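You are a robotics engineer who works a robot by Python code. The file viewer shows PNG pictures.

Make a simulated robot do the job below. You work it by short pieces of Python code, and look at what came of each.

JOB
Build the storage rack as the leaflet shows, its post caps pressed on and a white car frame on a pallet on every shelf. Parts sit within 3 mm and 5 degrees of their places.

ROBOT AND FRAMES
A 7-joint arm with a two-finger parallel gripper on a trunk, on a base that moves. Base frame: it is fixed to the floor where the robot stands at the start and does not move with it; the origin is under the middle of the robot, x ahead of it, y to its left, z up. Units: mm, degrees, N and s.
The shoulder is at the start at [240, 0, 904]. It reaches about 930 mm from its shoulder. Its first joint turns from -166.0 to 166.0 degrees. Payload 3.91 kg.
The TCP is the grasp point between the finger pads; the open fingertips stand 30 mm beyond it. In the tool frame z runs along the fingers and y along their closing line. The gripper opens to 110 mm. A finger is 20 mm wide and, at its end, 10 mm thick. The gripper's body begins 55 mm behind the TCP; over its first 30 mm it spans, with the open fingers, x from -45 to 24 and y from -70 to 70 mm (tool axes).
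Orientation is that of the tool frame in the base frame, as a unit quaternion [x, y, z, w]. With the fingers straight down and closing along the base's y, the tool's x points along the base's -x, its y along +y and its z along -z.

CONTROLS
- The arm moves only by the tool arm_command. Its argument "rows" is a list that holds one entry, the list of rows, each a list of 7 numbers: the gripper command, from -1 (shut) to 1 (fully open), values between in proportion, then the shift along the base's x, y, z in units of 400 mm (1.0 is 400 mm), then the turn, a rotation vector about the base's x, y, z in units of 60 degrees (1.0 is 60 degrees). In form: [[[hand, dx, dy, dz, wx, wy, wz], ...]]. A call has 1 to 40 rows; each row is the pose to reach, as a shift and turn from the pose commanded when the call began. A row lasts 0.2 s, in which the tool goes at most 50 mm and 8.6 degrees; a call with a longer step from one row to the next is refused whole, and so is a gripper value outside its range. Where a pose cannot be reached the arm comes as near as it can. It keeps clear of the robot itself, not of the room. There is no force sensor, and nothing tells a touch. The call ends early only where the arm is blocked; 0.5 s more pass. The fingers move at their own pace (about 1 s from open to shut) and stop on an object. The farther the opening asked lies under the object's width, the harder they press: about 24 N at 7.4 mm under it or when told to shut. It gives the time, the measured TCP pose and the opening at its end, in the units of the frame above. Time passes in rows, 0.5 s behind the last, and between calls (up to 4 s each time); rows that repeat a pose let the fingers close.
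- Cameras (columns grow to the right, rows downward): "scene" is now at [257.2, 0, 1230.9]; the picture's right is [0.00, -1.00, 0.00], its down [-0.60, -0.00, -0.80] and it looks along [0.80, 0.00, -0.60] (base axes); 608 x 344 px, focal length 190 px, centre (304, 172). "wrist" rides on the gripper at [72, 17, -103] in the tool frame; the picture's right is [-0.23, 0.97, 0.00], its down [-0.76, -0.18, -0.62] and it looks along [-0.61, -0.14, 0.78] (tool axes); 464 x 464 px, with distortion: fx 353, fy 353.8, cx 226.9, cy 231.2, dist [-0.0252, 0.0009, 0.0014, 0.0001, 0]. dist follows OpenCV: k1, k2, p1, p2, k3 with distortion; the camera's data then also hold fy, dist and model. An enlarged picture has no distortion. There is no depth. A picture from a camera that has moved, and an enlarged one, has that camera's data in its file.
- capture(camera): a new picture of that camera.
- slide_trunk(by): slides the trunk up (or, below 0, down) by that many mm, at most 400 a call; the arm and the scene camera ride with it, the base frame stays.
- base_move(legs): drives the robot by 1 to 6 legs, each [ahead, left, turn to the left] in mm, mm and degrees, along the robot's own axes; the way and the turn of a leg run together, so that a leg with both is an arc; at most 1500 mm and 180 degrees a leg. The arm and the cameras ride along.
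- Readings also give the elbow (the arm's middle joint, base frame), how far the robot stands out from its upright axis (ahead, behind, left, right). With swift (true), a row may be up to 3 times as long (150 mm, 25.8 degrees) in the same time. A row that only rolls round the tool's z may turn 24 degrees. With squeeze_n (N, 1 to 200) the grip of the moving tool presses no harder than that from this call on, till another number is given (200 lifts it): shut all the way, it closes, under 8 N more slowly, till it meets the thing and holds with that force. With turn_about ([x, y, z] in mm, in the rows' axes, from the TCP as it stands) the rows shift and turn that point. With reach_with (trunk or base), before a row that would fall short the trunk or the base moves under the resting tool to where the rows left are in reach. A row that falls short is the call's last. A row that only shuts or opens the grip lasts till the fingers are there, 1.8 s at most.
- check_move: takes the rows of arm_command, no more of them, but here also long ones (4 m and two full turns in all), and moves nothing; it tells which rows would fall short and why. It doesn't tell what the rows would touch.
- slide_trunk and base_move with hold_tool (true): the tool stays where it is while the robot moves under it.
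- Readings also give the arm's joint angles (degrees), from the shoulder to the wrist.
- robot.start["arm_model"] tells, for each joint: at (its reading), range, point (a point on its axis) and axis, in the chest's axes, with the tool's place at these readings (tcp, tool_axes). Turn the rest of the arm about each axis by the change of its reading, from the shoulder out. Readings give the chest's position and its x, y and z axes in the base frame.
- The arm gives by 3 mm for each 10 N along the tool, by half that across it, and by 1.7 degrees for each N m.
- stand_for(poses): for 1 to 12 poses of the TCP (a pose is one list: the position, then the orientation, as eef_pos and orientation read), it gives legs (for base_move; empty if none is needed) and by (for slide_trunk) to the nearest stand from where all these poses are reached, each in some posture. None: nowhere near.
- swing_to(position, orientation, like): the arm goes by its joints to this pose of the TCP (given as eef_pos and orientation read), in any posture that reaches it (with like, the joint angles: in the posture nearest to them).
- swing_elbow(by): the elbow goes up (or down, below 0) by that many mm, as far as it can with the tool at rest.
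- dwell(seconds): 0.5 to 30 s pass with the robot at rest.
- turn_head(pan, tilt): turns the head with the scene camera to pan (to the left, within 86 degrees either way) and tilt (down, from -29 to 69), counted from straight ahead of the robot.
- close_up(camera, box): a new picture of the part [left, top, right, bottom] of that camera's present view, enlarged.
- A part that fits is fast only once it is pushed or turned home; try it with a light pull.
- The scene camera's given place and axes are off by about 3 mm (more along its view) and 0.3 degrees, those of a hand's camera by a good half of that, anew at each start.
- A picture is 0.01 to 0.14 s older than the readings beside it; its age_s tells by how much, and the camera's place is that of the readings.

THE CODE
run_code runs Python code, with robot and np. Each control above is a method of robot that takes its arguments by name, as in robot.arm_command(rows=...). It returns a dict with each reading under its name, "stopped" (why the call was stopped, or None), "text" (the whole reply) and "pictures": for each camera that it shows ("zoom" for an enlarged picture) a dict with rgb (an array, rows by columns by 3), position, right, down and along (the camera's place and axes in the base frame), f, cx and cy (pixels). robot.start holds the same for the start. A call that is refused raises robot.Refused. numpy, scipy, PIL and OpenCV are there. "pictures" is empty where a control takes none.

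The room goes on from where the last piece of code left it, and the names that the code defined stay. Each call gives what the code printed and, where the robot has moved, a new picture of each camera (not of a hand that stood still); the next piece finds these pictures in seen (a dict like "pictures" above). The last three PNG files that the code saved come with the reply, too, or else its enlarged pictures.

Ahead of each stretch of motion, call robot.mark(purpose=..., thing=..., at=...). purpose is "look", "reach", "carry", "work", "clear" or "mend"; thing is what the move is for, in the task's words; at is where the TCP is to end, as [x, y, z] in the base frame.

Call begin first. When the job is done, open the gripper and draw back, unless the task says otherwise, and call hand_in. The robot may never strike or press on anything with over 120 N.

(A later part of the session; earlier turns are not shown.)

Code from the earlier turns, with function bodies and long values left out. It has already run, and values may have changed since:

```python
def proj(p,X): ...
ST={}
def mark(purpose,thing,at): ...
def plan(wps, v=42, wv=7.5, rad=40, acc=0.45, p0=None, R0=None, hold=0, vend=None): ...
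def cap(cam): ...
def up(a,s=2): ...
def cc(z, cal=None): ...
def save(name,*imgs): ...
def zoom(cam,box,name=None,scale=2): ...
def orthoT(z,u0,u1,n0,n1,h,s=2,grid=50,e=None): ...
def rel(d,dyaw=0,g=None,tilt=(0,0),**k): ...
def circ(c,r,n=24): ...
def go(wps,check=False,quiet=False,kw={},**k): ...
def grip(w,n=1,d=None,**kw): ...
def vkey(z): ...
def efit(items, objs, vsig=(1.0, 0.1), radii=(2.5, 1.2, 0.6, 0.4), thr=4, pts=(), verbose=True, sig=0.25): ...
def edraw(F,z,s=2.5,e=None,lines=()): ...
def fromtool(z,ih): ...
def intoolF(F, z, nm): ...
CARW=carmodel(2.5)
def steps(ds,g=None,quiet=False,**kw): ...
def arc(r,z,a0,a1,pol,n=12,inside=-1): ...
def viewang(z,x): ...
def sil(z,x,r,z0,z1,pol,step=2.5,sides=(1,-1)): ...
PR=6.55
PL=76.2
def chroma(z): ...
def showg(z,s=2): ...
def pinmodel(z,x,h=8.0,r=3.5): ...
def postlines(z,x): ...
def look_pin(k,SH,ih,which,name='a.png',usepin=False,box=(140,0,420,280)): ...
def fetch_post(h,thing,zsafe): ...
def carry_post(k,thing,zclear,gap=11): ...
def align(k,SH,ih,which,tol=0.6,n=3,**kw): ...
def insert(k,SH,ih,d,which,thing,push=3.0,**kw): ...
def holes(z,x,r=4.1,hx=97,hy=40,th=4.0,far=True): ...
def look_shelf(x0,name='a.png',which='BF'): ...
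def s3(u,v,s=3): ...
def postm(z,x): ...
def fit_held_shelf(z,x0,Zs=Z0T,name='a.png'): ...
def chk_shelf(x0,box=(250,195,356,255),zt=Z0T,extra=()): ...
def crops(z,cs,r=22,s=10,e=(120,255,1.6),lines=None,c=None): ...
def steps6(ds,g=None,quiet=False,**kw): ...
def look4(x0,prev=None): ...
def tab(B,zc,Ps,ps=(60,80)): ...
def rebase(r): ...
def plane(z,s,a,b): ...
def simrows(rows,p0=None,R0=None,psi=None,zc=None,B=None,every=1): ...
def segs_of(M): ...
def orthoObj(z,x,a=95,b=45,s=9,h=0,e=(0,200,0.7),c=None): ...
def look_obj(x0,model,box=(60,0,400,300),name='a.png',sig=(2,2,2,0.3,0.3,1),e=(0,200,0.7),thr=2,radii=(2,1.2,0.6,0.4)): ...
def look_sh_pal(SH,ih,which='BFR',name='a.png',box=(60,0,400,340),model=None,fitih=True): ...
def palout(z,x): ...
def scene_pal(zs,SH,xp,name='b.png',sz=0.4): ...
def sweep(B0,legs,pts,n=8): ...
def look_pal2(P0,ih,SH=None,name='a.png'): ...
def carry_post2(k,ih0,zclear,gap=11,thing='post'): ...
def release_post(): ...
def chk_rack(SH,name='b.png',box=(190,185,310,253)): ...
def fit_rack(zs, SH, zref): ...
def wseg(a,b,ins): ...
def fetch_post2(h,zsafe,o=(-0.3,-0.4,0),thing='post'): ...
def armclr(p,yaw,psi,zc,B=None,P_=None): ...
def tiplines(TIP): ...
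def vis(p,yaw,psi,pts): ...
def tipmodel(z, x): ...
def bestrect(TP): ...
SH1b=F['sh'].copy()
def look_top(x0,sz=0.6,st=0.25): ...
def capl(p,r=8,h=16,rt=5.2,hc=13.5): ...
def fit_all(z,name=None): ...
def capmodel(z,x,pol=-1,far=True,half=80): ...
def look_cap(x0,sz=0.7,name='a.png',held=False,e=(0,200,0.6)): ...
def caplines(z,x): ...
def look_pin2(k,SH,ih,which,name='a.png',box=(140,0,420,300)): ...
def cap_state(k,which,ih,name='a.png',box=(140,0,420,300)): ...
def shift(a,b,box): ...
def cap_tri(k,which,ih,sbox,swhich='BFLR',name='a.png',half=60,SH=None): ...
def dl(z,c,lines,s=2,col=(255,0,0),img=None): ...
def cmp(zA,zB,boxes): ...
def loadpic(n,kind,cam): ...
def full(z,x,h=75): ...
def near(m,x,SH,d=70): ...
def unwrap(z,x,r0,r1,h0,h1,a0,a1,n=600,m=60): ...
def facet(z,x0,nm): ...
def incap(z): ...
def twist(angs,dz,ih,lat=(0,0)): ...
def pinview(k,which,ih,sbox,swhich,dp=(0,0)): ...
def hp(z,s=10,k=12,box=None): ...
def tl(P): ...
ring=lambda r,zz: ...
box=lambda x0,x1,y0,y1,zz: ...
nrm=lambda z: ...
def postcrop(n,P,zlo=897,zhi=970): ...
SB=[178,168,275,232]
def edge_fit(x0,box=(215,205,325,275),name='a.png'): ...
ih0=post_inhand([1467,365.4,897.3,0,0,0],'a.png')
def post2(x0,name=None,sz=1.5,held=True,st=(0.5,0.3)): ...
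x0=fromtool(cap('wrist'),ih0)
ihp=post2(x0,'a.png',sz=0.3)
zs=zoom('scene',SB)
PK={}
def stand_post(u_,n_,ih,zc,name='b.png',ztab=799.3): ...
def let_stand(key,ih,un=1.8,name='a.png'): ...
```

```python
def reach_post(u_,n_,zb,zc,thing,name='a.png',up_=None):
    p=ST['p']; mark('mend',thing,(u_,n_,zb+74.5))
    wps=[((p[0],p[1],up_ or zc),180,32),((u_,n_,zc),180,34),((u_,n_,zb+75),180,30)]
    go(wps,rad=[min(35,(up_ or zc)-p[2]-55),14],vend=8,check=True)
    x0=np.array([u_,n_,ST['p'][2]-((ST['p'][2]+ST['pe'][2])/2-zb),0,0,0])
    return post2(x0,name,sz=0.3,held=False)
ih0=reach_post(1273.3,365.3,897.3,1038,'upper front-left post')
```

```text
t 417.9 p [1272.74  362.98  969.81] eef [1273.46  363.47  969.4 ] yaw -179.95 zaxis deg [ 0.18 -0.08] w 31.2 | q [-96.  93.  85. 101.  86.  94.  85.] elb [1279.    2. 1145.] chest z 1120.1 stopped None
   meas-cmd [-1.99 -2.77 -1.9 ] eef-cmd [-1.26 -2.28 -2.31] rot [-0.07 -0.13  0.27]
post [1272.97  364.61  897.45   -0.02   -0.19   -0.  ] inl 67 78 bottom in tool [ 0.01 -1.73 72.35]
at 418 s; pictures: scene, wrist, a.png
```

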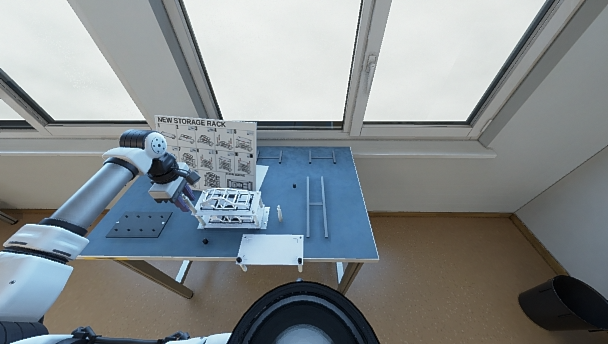

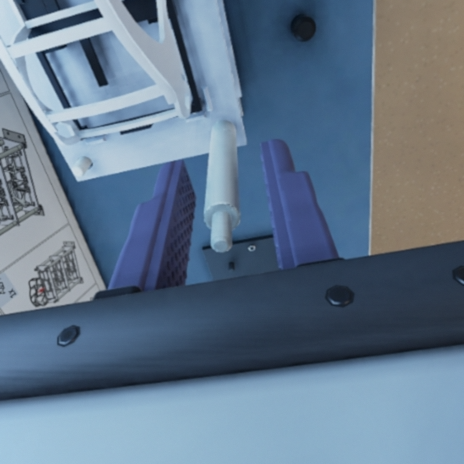

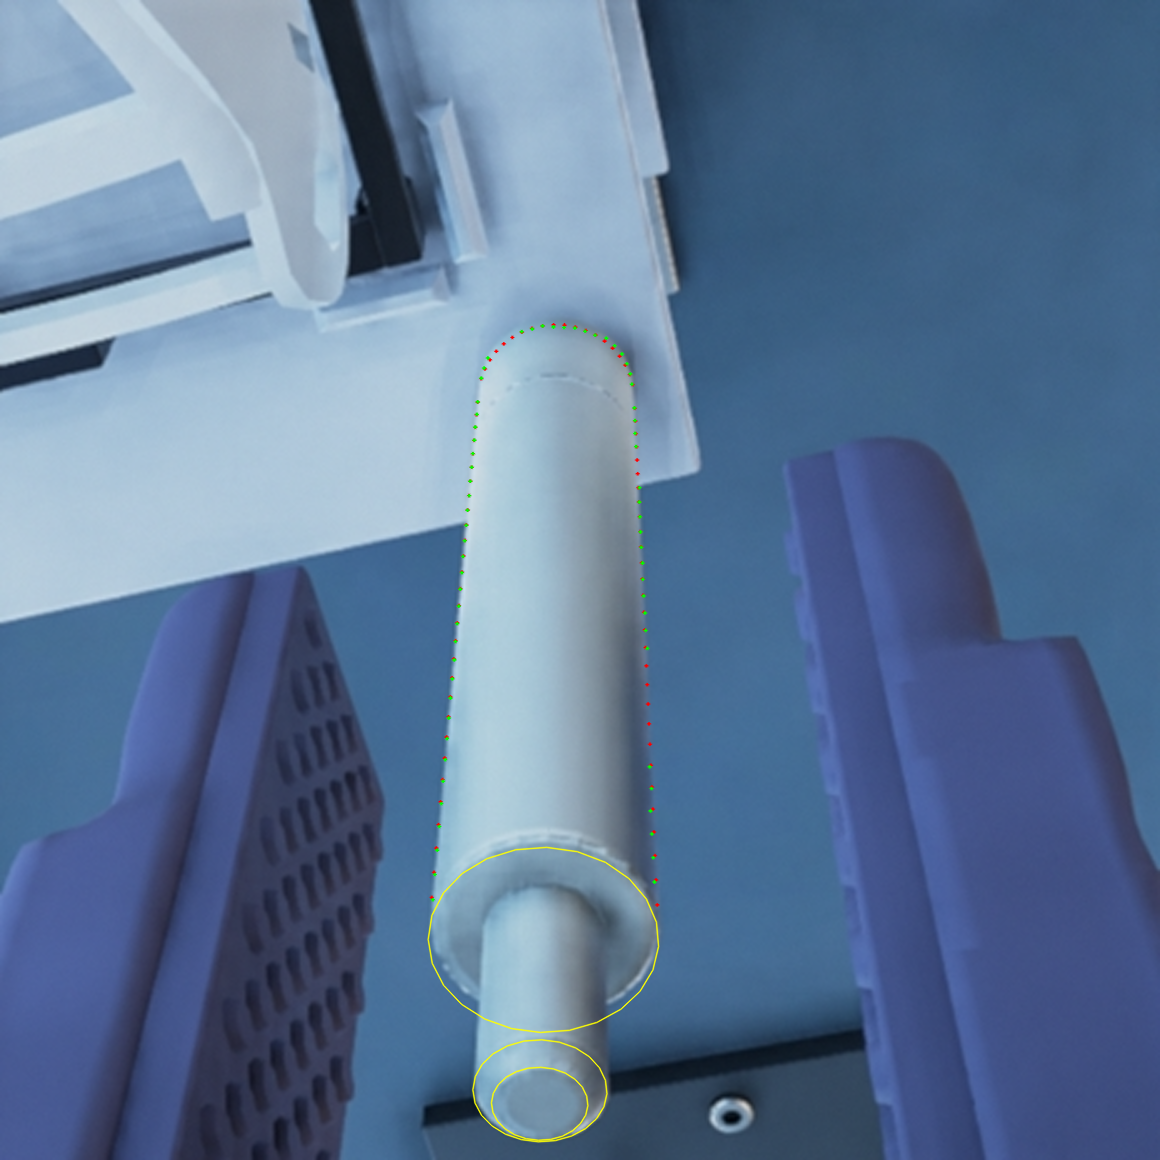

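```python
def take_post(ih0,zb,lift=17,name='a.png',gain=0.75):
    d=ST['R']@(ih0[0]-[0,0.0,74.2]); d[0]*=0.5; d[2]=np.clip(d[2],-2,2)*0.5
    if abs(d[1])>0.5:
        steps([tuple(d*gain)],g=19,quiet=True)
        x0=fromtool(cap('wrist'),ih0); x0[:3]-=d*gain; x0[3:]=0
    else: x0=fromtool(cap('wrist'),ih0); x0[3:]=0
    grip(0); assert 10.5<ST['w']<13.5
    x0[:2]=(ST['p']+ST['R']@[ih0[0][0]*0.7,0,74])[:2]; x0[2]=ST['p'][2]-((ST['p'][2]+ST['pe'][2])/2-zb)
    ih=post2(x0,name,sz=0.3)
    if lift: steps([(0,0,lift*f) for f in (0.18,0.42,0.7,1)])
    return ih
ihp=take_post(ih0,897.3)
zs=zoom('scene',SB); save('b.png',up(zs['rgb'],2))
```

```text
grip 0 -> 11.9 None [1273.27  366.01  970.16]
post [1273.9   365.88  897.3    -0.05   -0.01    0.  ] inl 35 52 bottom in tool [ 0.44  0.15 72.87]
t 420.3 p [1273.41  365.39  987.07] eef [1274.27  364.8   987.5 ] yaw -179.87 zaxis deg [ 0.15 -0.01] w 11.9 | q [-95.  94.  83. 100.  84.  96.  85.] elb [1282.    6. 1149.] chest z 1120.5 stopped None
   meas-cmd [-1.32 -1.66 -2.33] eef-cmd [-0.45 -2.25 -1.9 ] rot [ 0.01 -0.1   0.34]
at 420 s; pictures: scene, wrist, a.png, b.png
```

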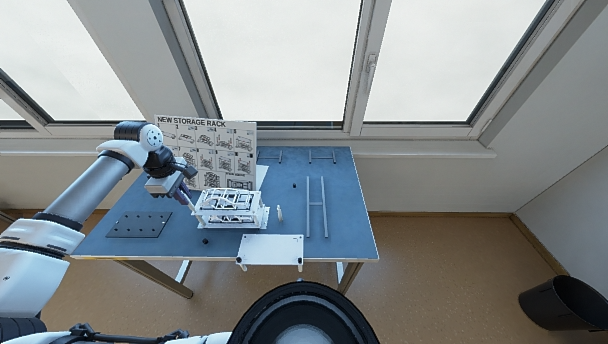

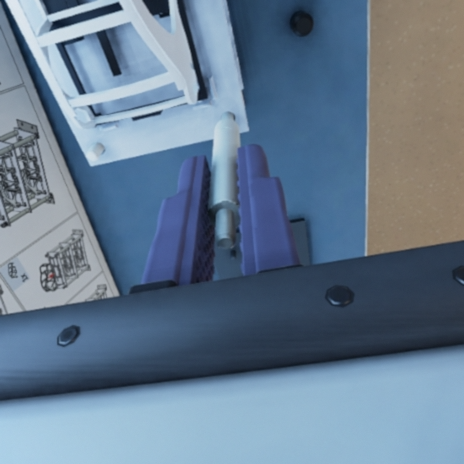

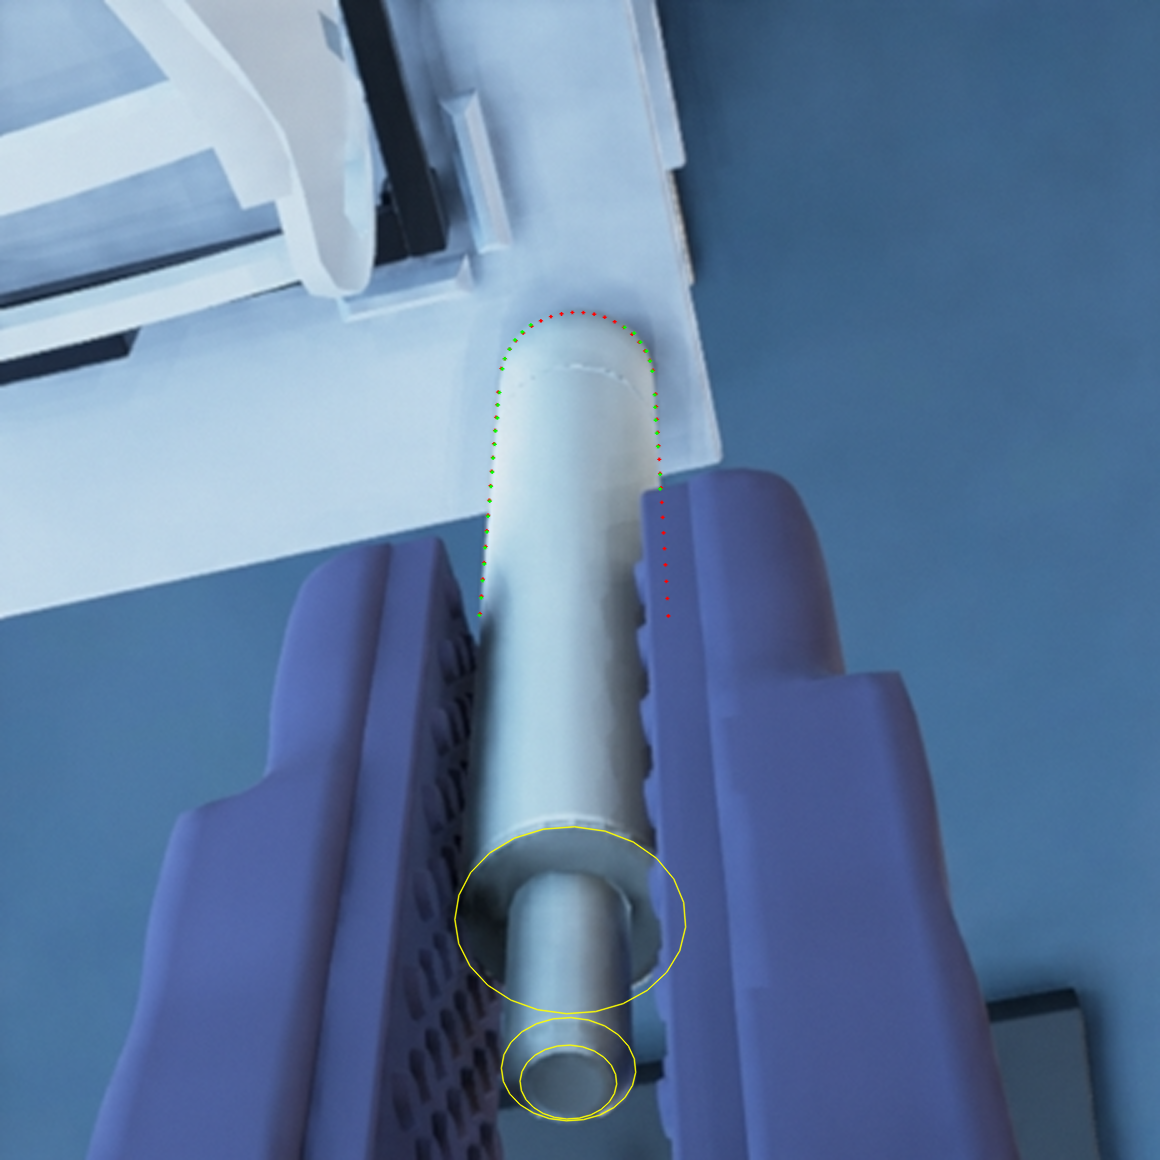

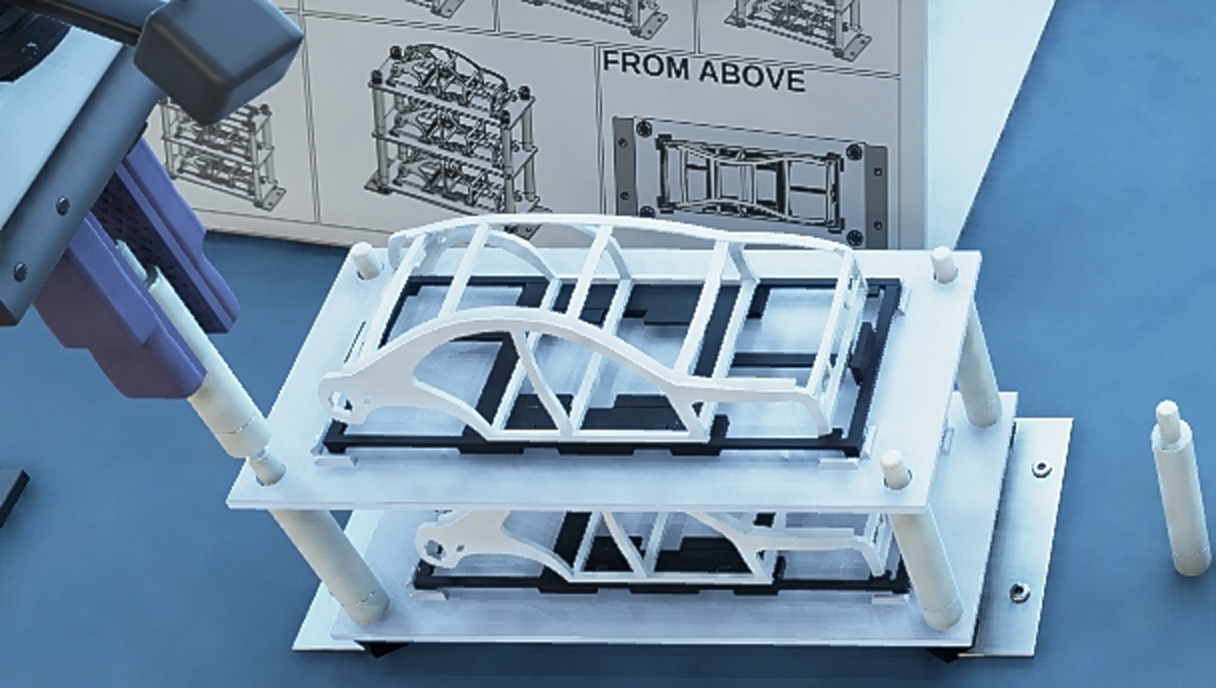

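```python
stand_post(1170,365,ihp,1000,ztab=800.3)
```

```text
from [1168.09  365.53  880.74] asked -8.96740473286061 went [ 0.75  0.95 -6.34] load [-2.48 -0.18  1.87] zaxis [-0.63  0.11]
at 424 s; pictures: scene, wrist, b.png
```

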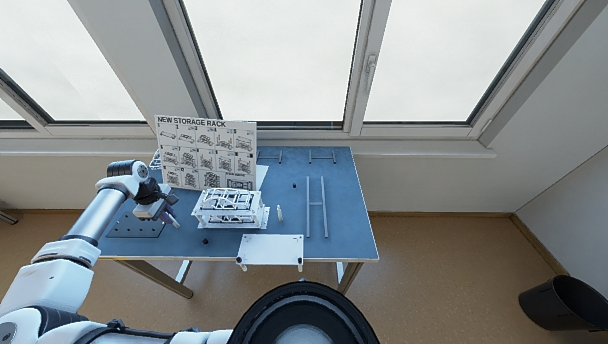

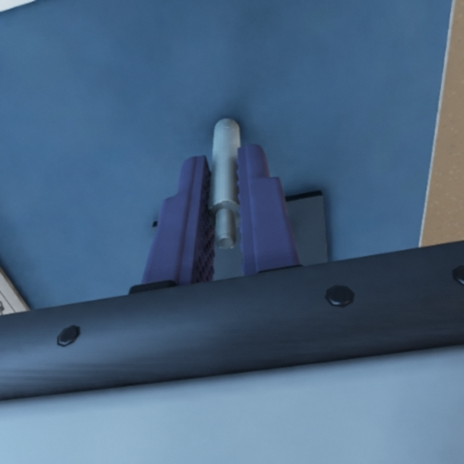

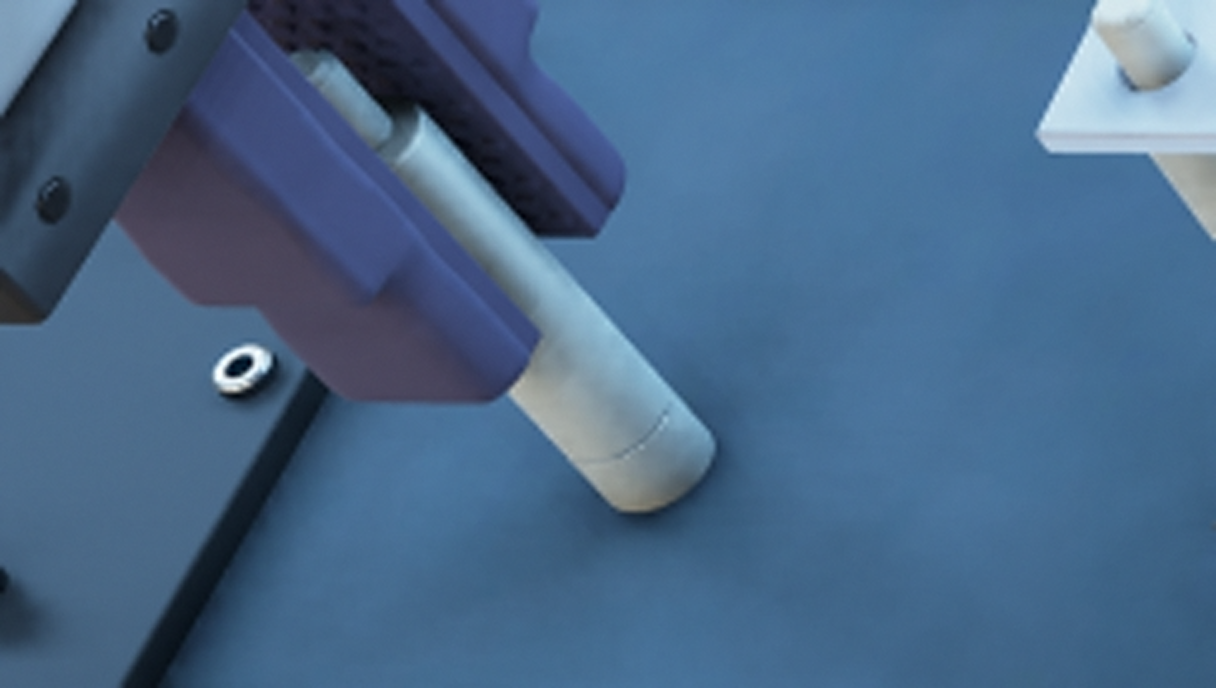

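```python
let_stand('f2',ihp,name='c.png')
print(np.array(CARW)[:,:3].min(0),np.array(CARW)[:,:3].max(0))
p=ST['p']; mark('mend','middle shelf with its pallet and car frame',(1370,405,920))
wps=[((p[0],p[1],1010),180,34),((1370.3,405,1012),180,110),((1370.3,405,950),180,110)]
go(wps,rad=[40,18],vend=8,check=True)
x1=SH1b+[0,0,2.5,0,0,0]
xs,ts=look_shelf(x1)
```

```text
grip 30 -> 29.9 None [1169.    365.48  874.5 ]
post [1169.17  365.41  801.47    0.17   -0.16   -0.  ] inl 69 78 bottom in tool [ 0.71  0.03 73.02]
f2 [1169.38  366.03  801.37]
[-30.7  -31.55  -2.5 ] [36.2  31.55  0.  ]
t 427.7 p [1371.42  405.71  948.04] eef [1371.89  407.4   948.3 ] yaw -179.84 zaxis deg [0.41 0.03] w 109.9 | q [-87.  94.  87. 108.  85.  92.  70.] elb [1282.   55. 1138.] chest z 1115.1 stopped None
   meas-cmd [-1.2  -0.48 -1.79] eef-cmd [-0.72  1.21 -1.54] rot [ 0.01 -0.09  0.41]
shelf [1369.99  404.53  896.48    0.06   -0.01    0.22] in tool [-1.81  1.2  51.55] 100/100
at 428 s; pictures: scene, wrist, c.png, a.png
```

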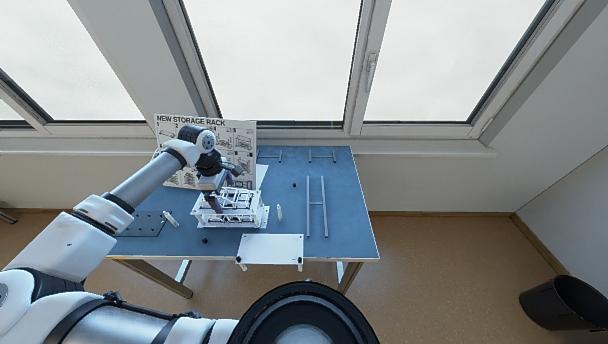

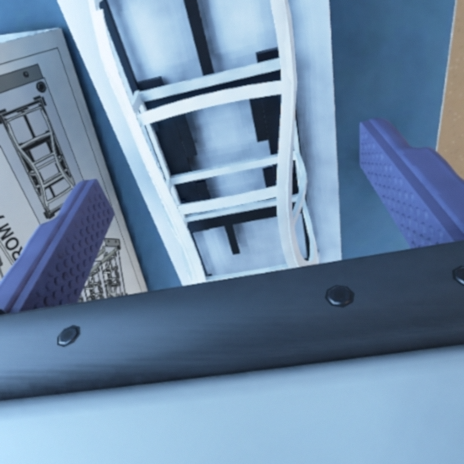

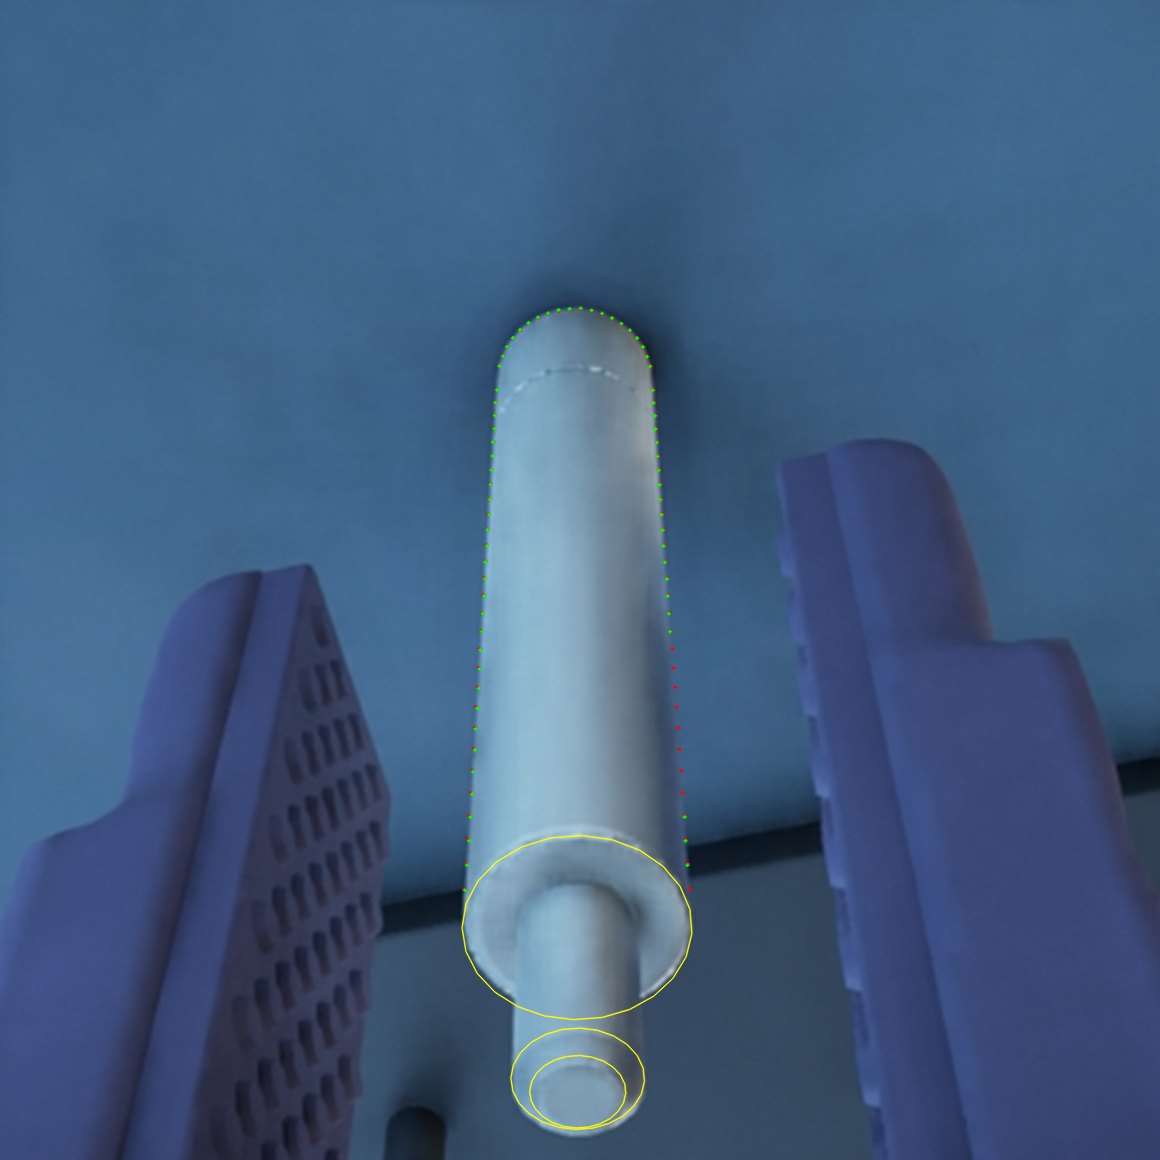

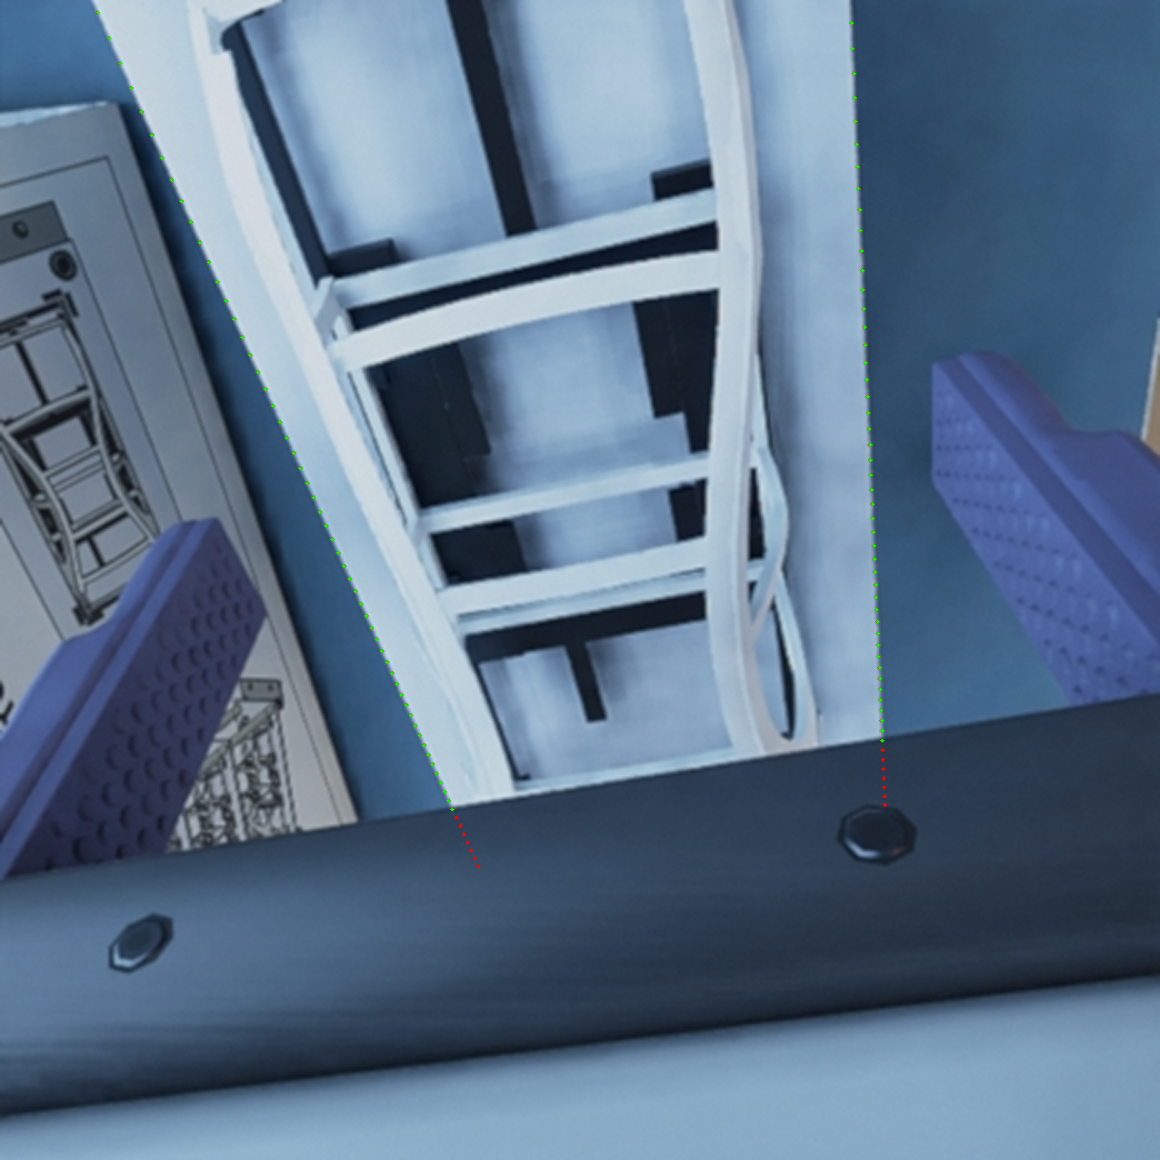

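```python
d=ST['R']@(ts[0]-[0,0,24.0]); print(d)
go([rel((-0.8,-0.9,-14)),rel((-0.8,-0.9,d[2]+0.5))],vend=8)
xs,ts=look_shelf(xs)
zs=zoom('scene',SB); save('b.png',up(zs['rgb'],2))
```

```text
[ -1.6   -1.19 -27.56]
t 428.9 p [1369.79  403.5   920.67] eef [1369.39  402.74  919.6 ] yaw -179.94 zaxis deg [ 0.37 -0.06] w 109.9 | q [-88.  92.  90. 108.  88.  90.  70.] elb [1281.   53. 1127.] chest z 1115.1 stopped None
   meas-cmd [-2.02 -1.79 -2.1 ] eef-cmd [-2.43 -2.54 -3.17] rot [-0.08 -0.05  0.31]
shelf [1369.9   404.72  896.53    0.06    0.07    0.13] in tool [-0.05 -1.25 24.14] 79/79
at 429 s; pictures: scene, wrist, a.png, b.png
```

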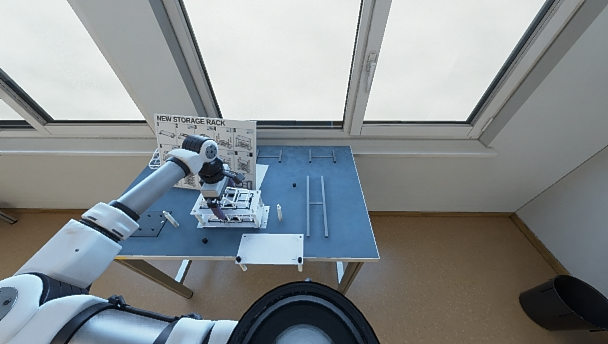

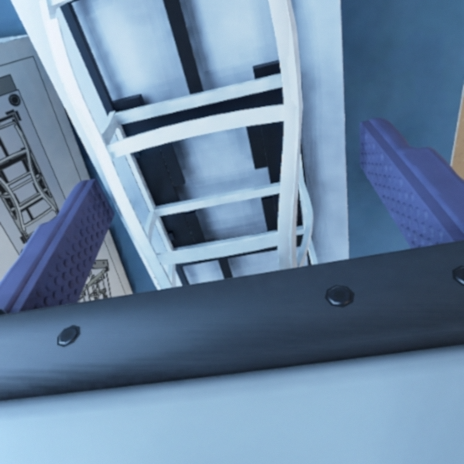

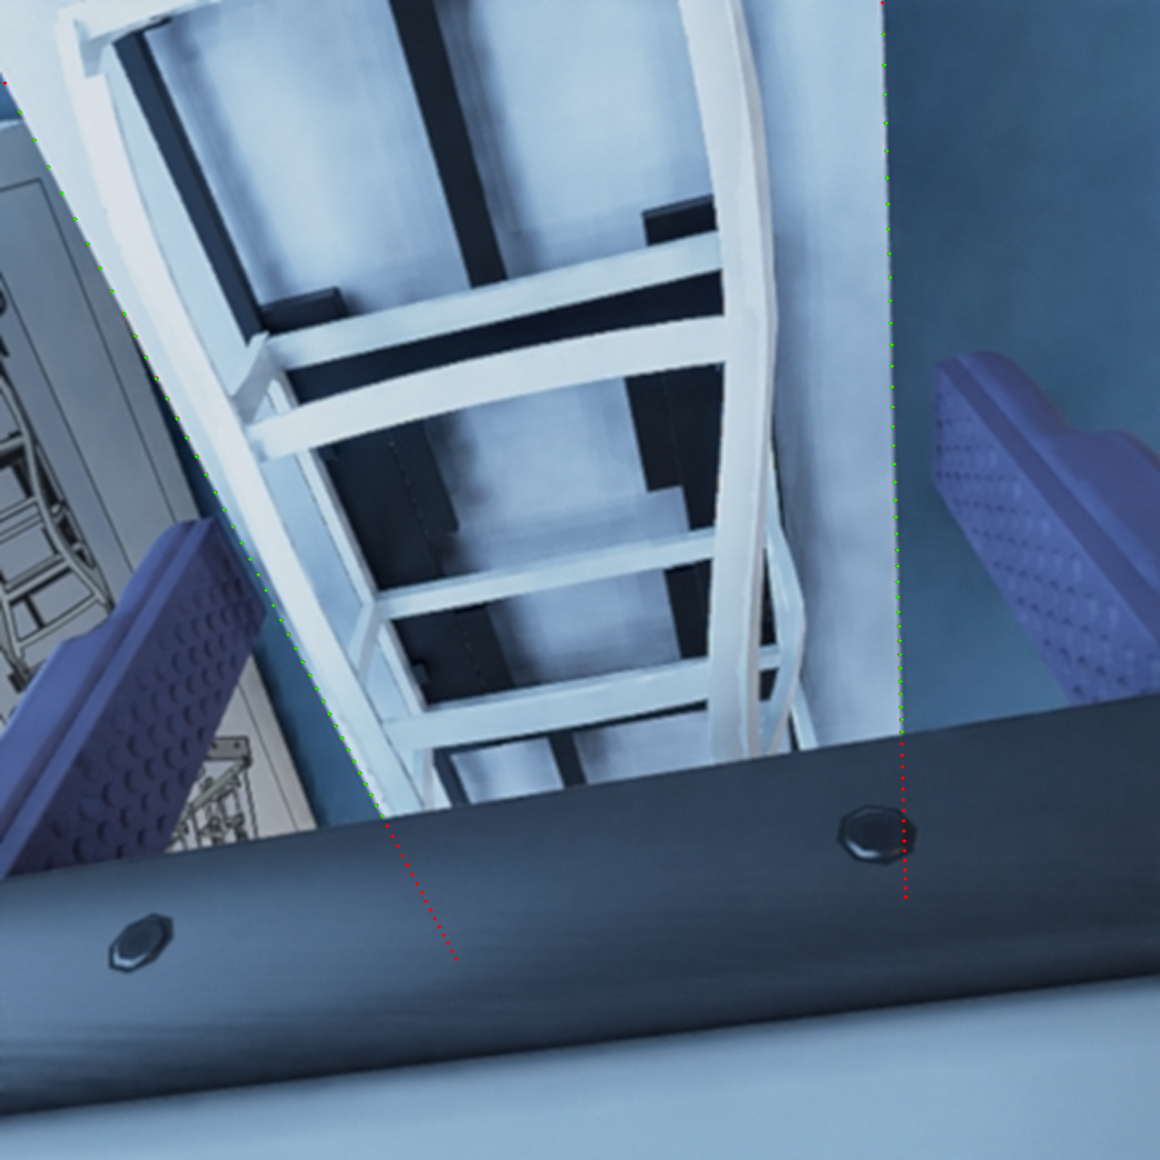

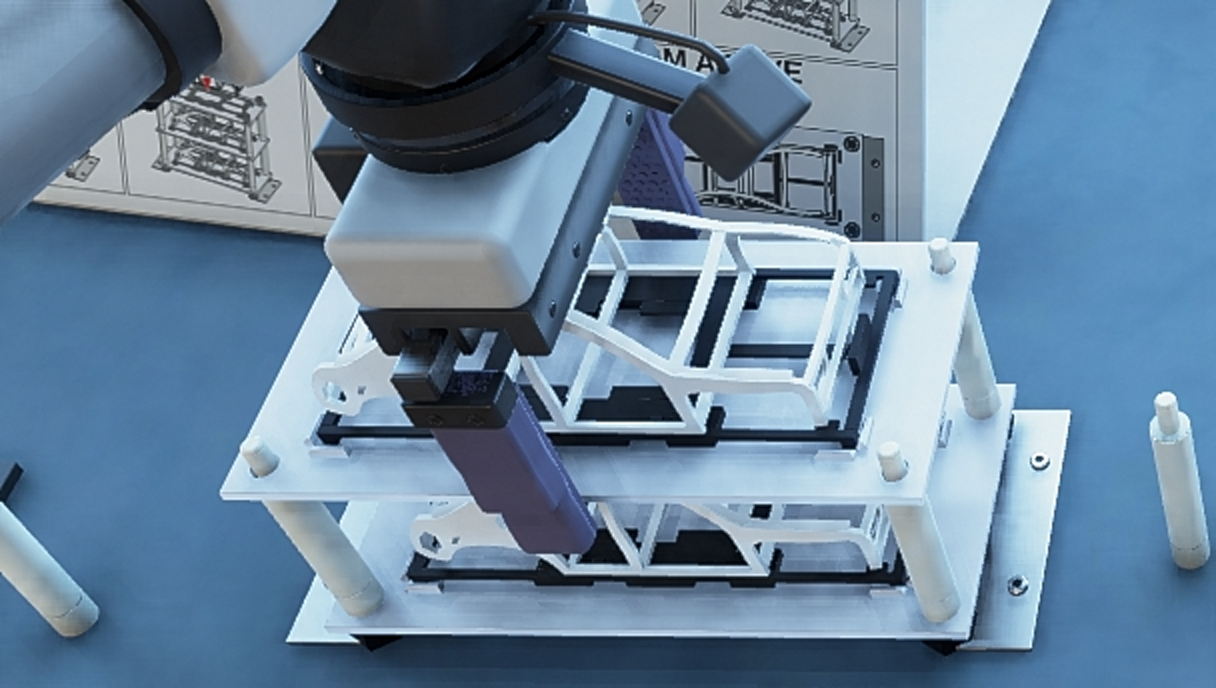

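```python
grip(90,d=np.array([0,0.7,0]))
xs,ih1=look_shelf(xs,name=None)
zsA=zoom('scene',SB); zref1=zoom('wrist',[20,0,440,300]); P1ref=(ST['p'].copy(),ST['pe'].copy(),ST['cp'].copy(),ST['R'].copy(),ST['cR'].copy())
steps([(0,0,2),(0,0,4.5),(0,0,7)])
xs2,ih1b=look_shelf(fromtool(cap('wrist'),ih1),name=None)
zsB=zoom('scene',SB); save('b.png',np.vstack([up(zsA['rgb'],2),up(zsB['rgb'],2)]))
```

```text
grip 90 -> 99.4 None [1370.04  404.58  920.17]
shelf [1369.9   404.59  896.53    0.06    0.06    0.11] in tool [-0.33 -0.03 23.63] 77/78
t 431.0 p [1369.85  403.3   928.75] eef [1368.47  403.82  929.8 ] yaw -179.98 zaxis deg [ 0.48 -0.01] w 99.4 | q [-88.  92.  89. 108.  87.  90.  70.] elb [1281.   52. 1129.] chest z 1115.1 stopped None
   meas-cmd [-1.96 -2.68 -1.02] eef-cmd [-3.34 -2.16  0.03] rot [-0.04 -0.15  0.26]
shelf [1369.72  403.33  905.11    0.07    0.04    0.08] in tool [-0.32 -0.03 23.64] 76/78
at 431 s; pictures: scene, wrist, b.png
```

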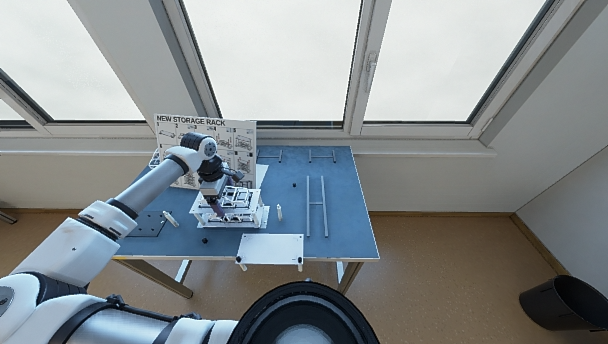

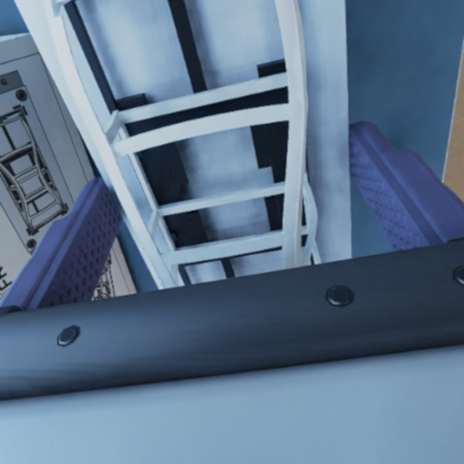

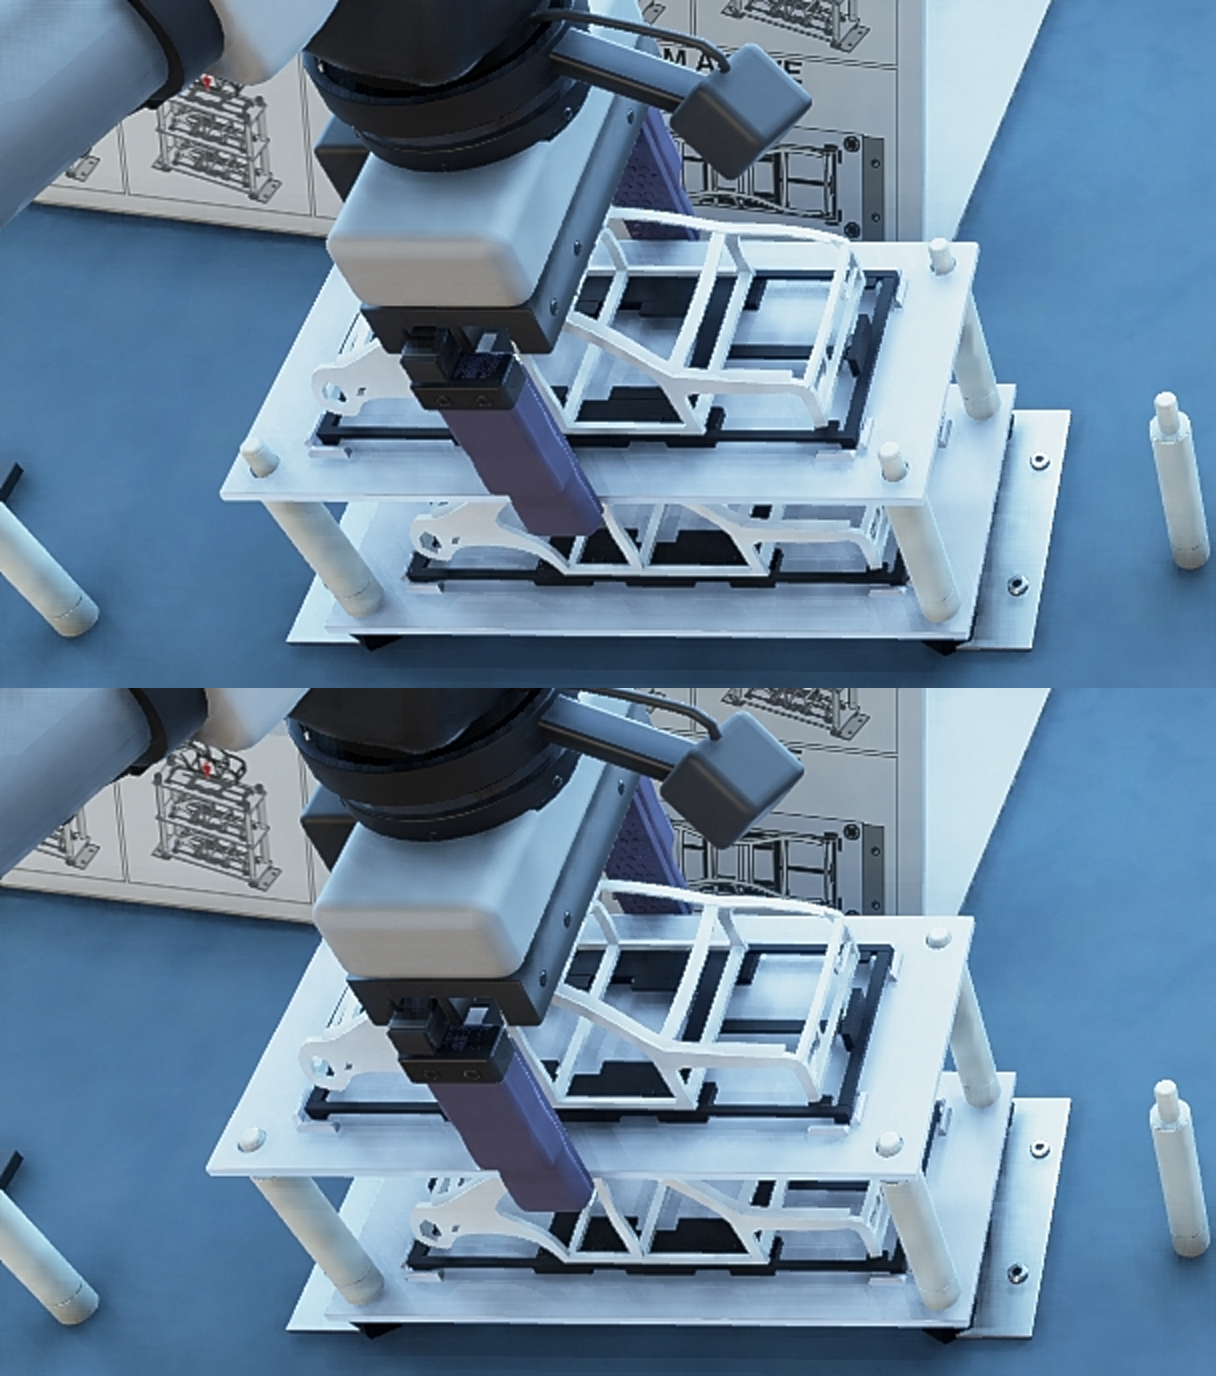

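```python
steps([(0,0.5,3),(0,0.5,7),(0,0.5,12)],quiet=True)
zsB=zoom('scene',SB); save('b.png',up(zsB['rgb'],2))
p=ST['p']; mark('mend','middle shelf with its pallet and car frame',(1681,466,838))
wps=[((p[0],p[1],965),180,90),((1681,466,965),180,90),((1681,466,856),180,90)]
rows=plan(wps,rad=[15,22],v=36,acc=0.33,vend=6); simrows(rows,every=4); print(robot.check_move(rows=[rows])['text'])
```

```text
0 [1370.  405.  945.] yaw -180 q [-87, 93, 87, 108, 86, 91, 70] elb [1280.   54. 1138.] arm clr 212 hand clr 99
4 [1471.  424.  965.] yaw -180 q [-78, 95, 85, 114, 83, 93, 55] elb [1292.  110. 1148.] arm clr 197 hand clr 87
8 [1609.  452.  965.] yaw -180 q [-60, 95, 85, 115, 83, 93, 36] elb [1340.  211. 1148.] arm clr 222 hand clr 148
12 [1681.  466.  902.] yaw -180 q [-50, 90, 92, 112, 90, 88, 28] elb [1381.  264. 1117.] arm clr 225 hand clr 199
16 [1681.  466.  856.] yaw -180 q [-49, 87, 96, 112, 95, 85, 28] elb [1383.  264. 1094.] arm clr 210 hand clr 198
every row is in reach
at 432 s; pictures: scene, wrist, b.png
```

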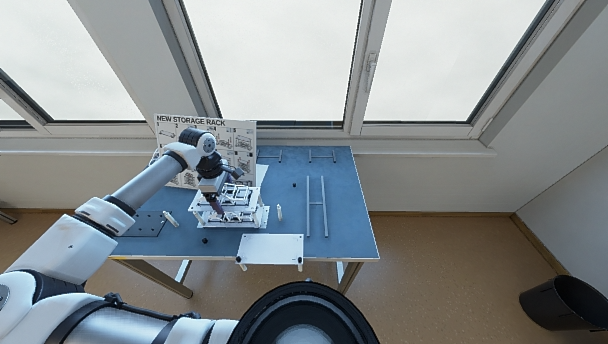

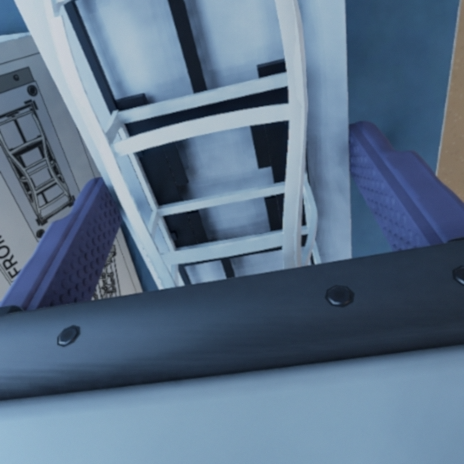

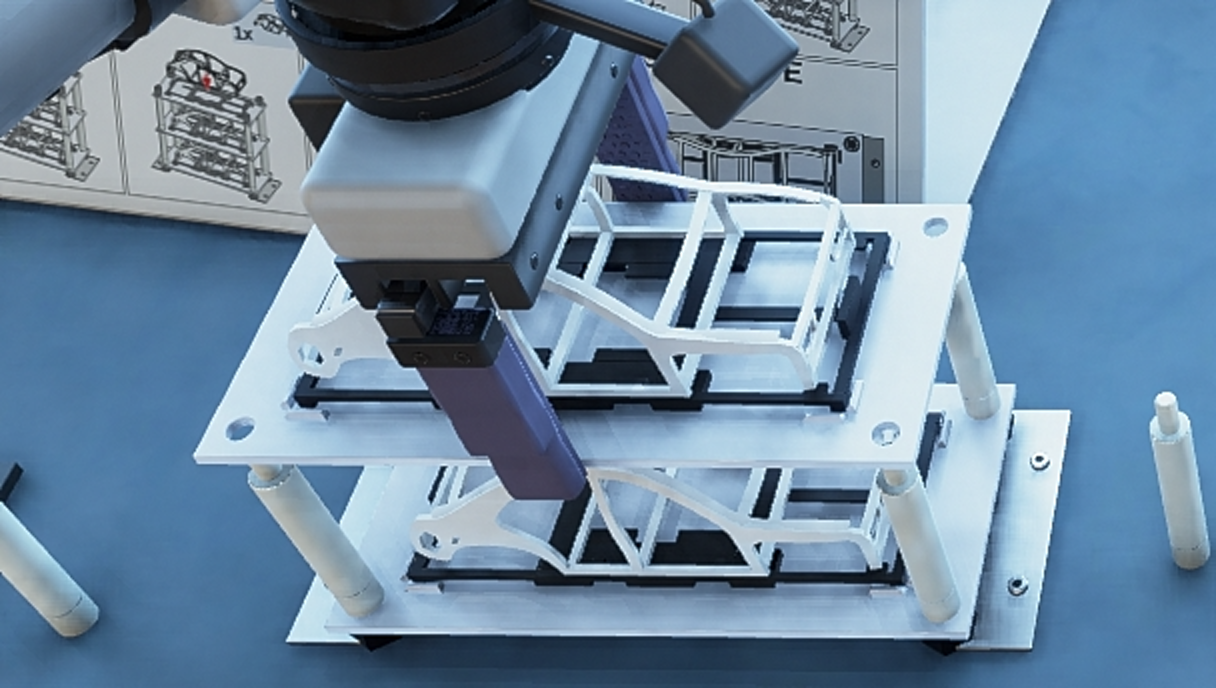

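```python
go(wps,rad=[15,22],v=36,acc=0.33,vend=6)
xs2,ih1b=look_shelf(fromtool(cap('wrist'),ih1b),name=None)
zs=zoom('scene',[265,165,365,245]); save('b.png',up(zs['rgb'],2))
```

```text
t 435.8 p [1681.07  466.17  856.18] eef [1680.26  466.11  857.3 ] yaw -179.96 zaxis deg [ 0.06 -0.01] w 99.4 | q [-50.  91.  98. 112.  92.  82.  28.] elb [1383.  263. 1112.] chest z 1112.3 stopped None
   meas-cmd [-1.37 -1.79 -1.96] eef-cmd [-2.18 -1.85 -0.84] rot [-0.   -0.15  0.37]
shelf [1680.75  466.17  832.56    0.08    0.48    0.11] in tool [-0.34 -0.   23.62] 76/78
at 436 s; pictures: scene, wrist, b.png
```

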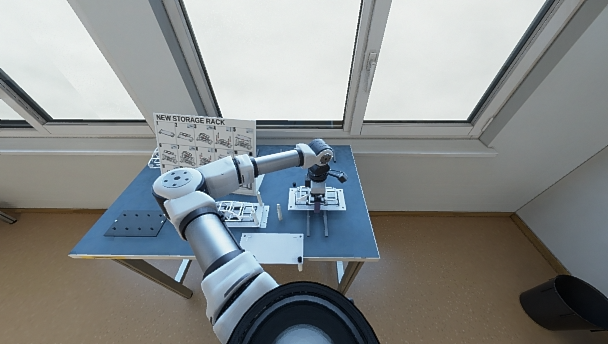

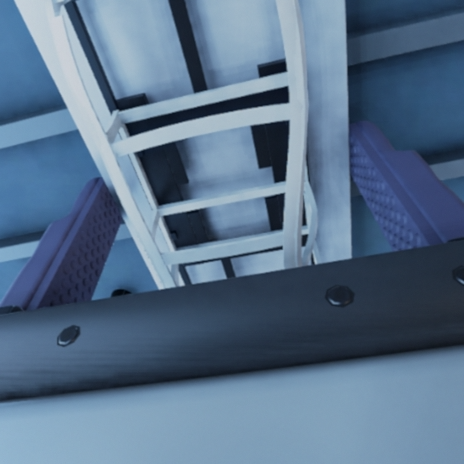

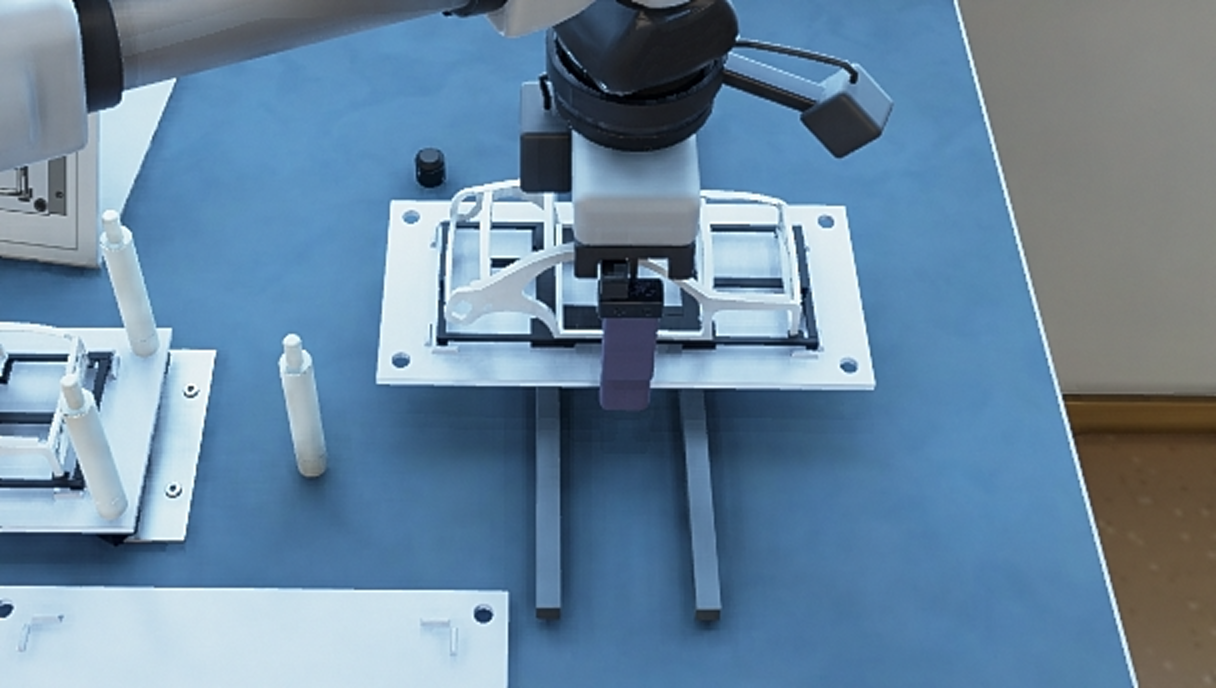

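```python
zw=zoom('wrist',[0,0,464,300]); zs=zoom('scene',[295,205,340,245])
for h in (806,810,814):
    a=orthoT(zs,1620,1740,310,420,h,s=4,grid=10); b=orthoT(zw,1620,1740,330,440,h,s=4,grid=10)
    save({806:'a.png',810:'b.png',814:'c.png'}[h],np.vstack([a,b]))
```

```text
at 436 s; pictures: a.png, b.png, c.png
```

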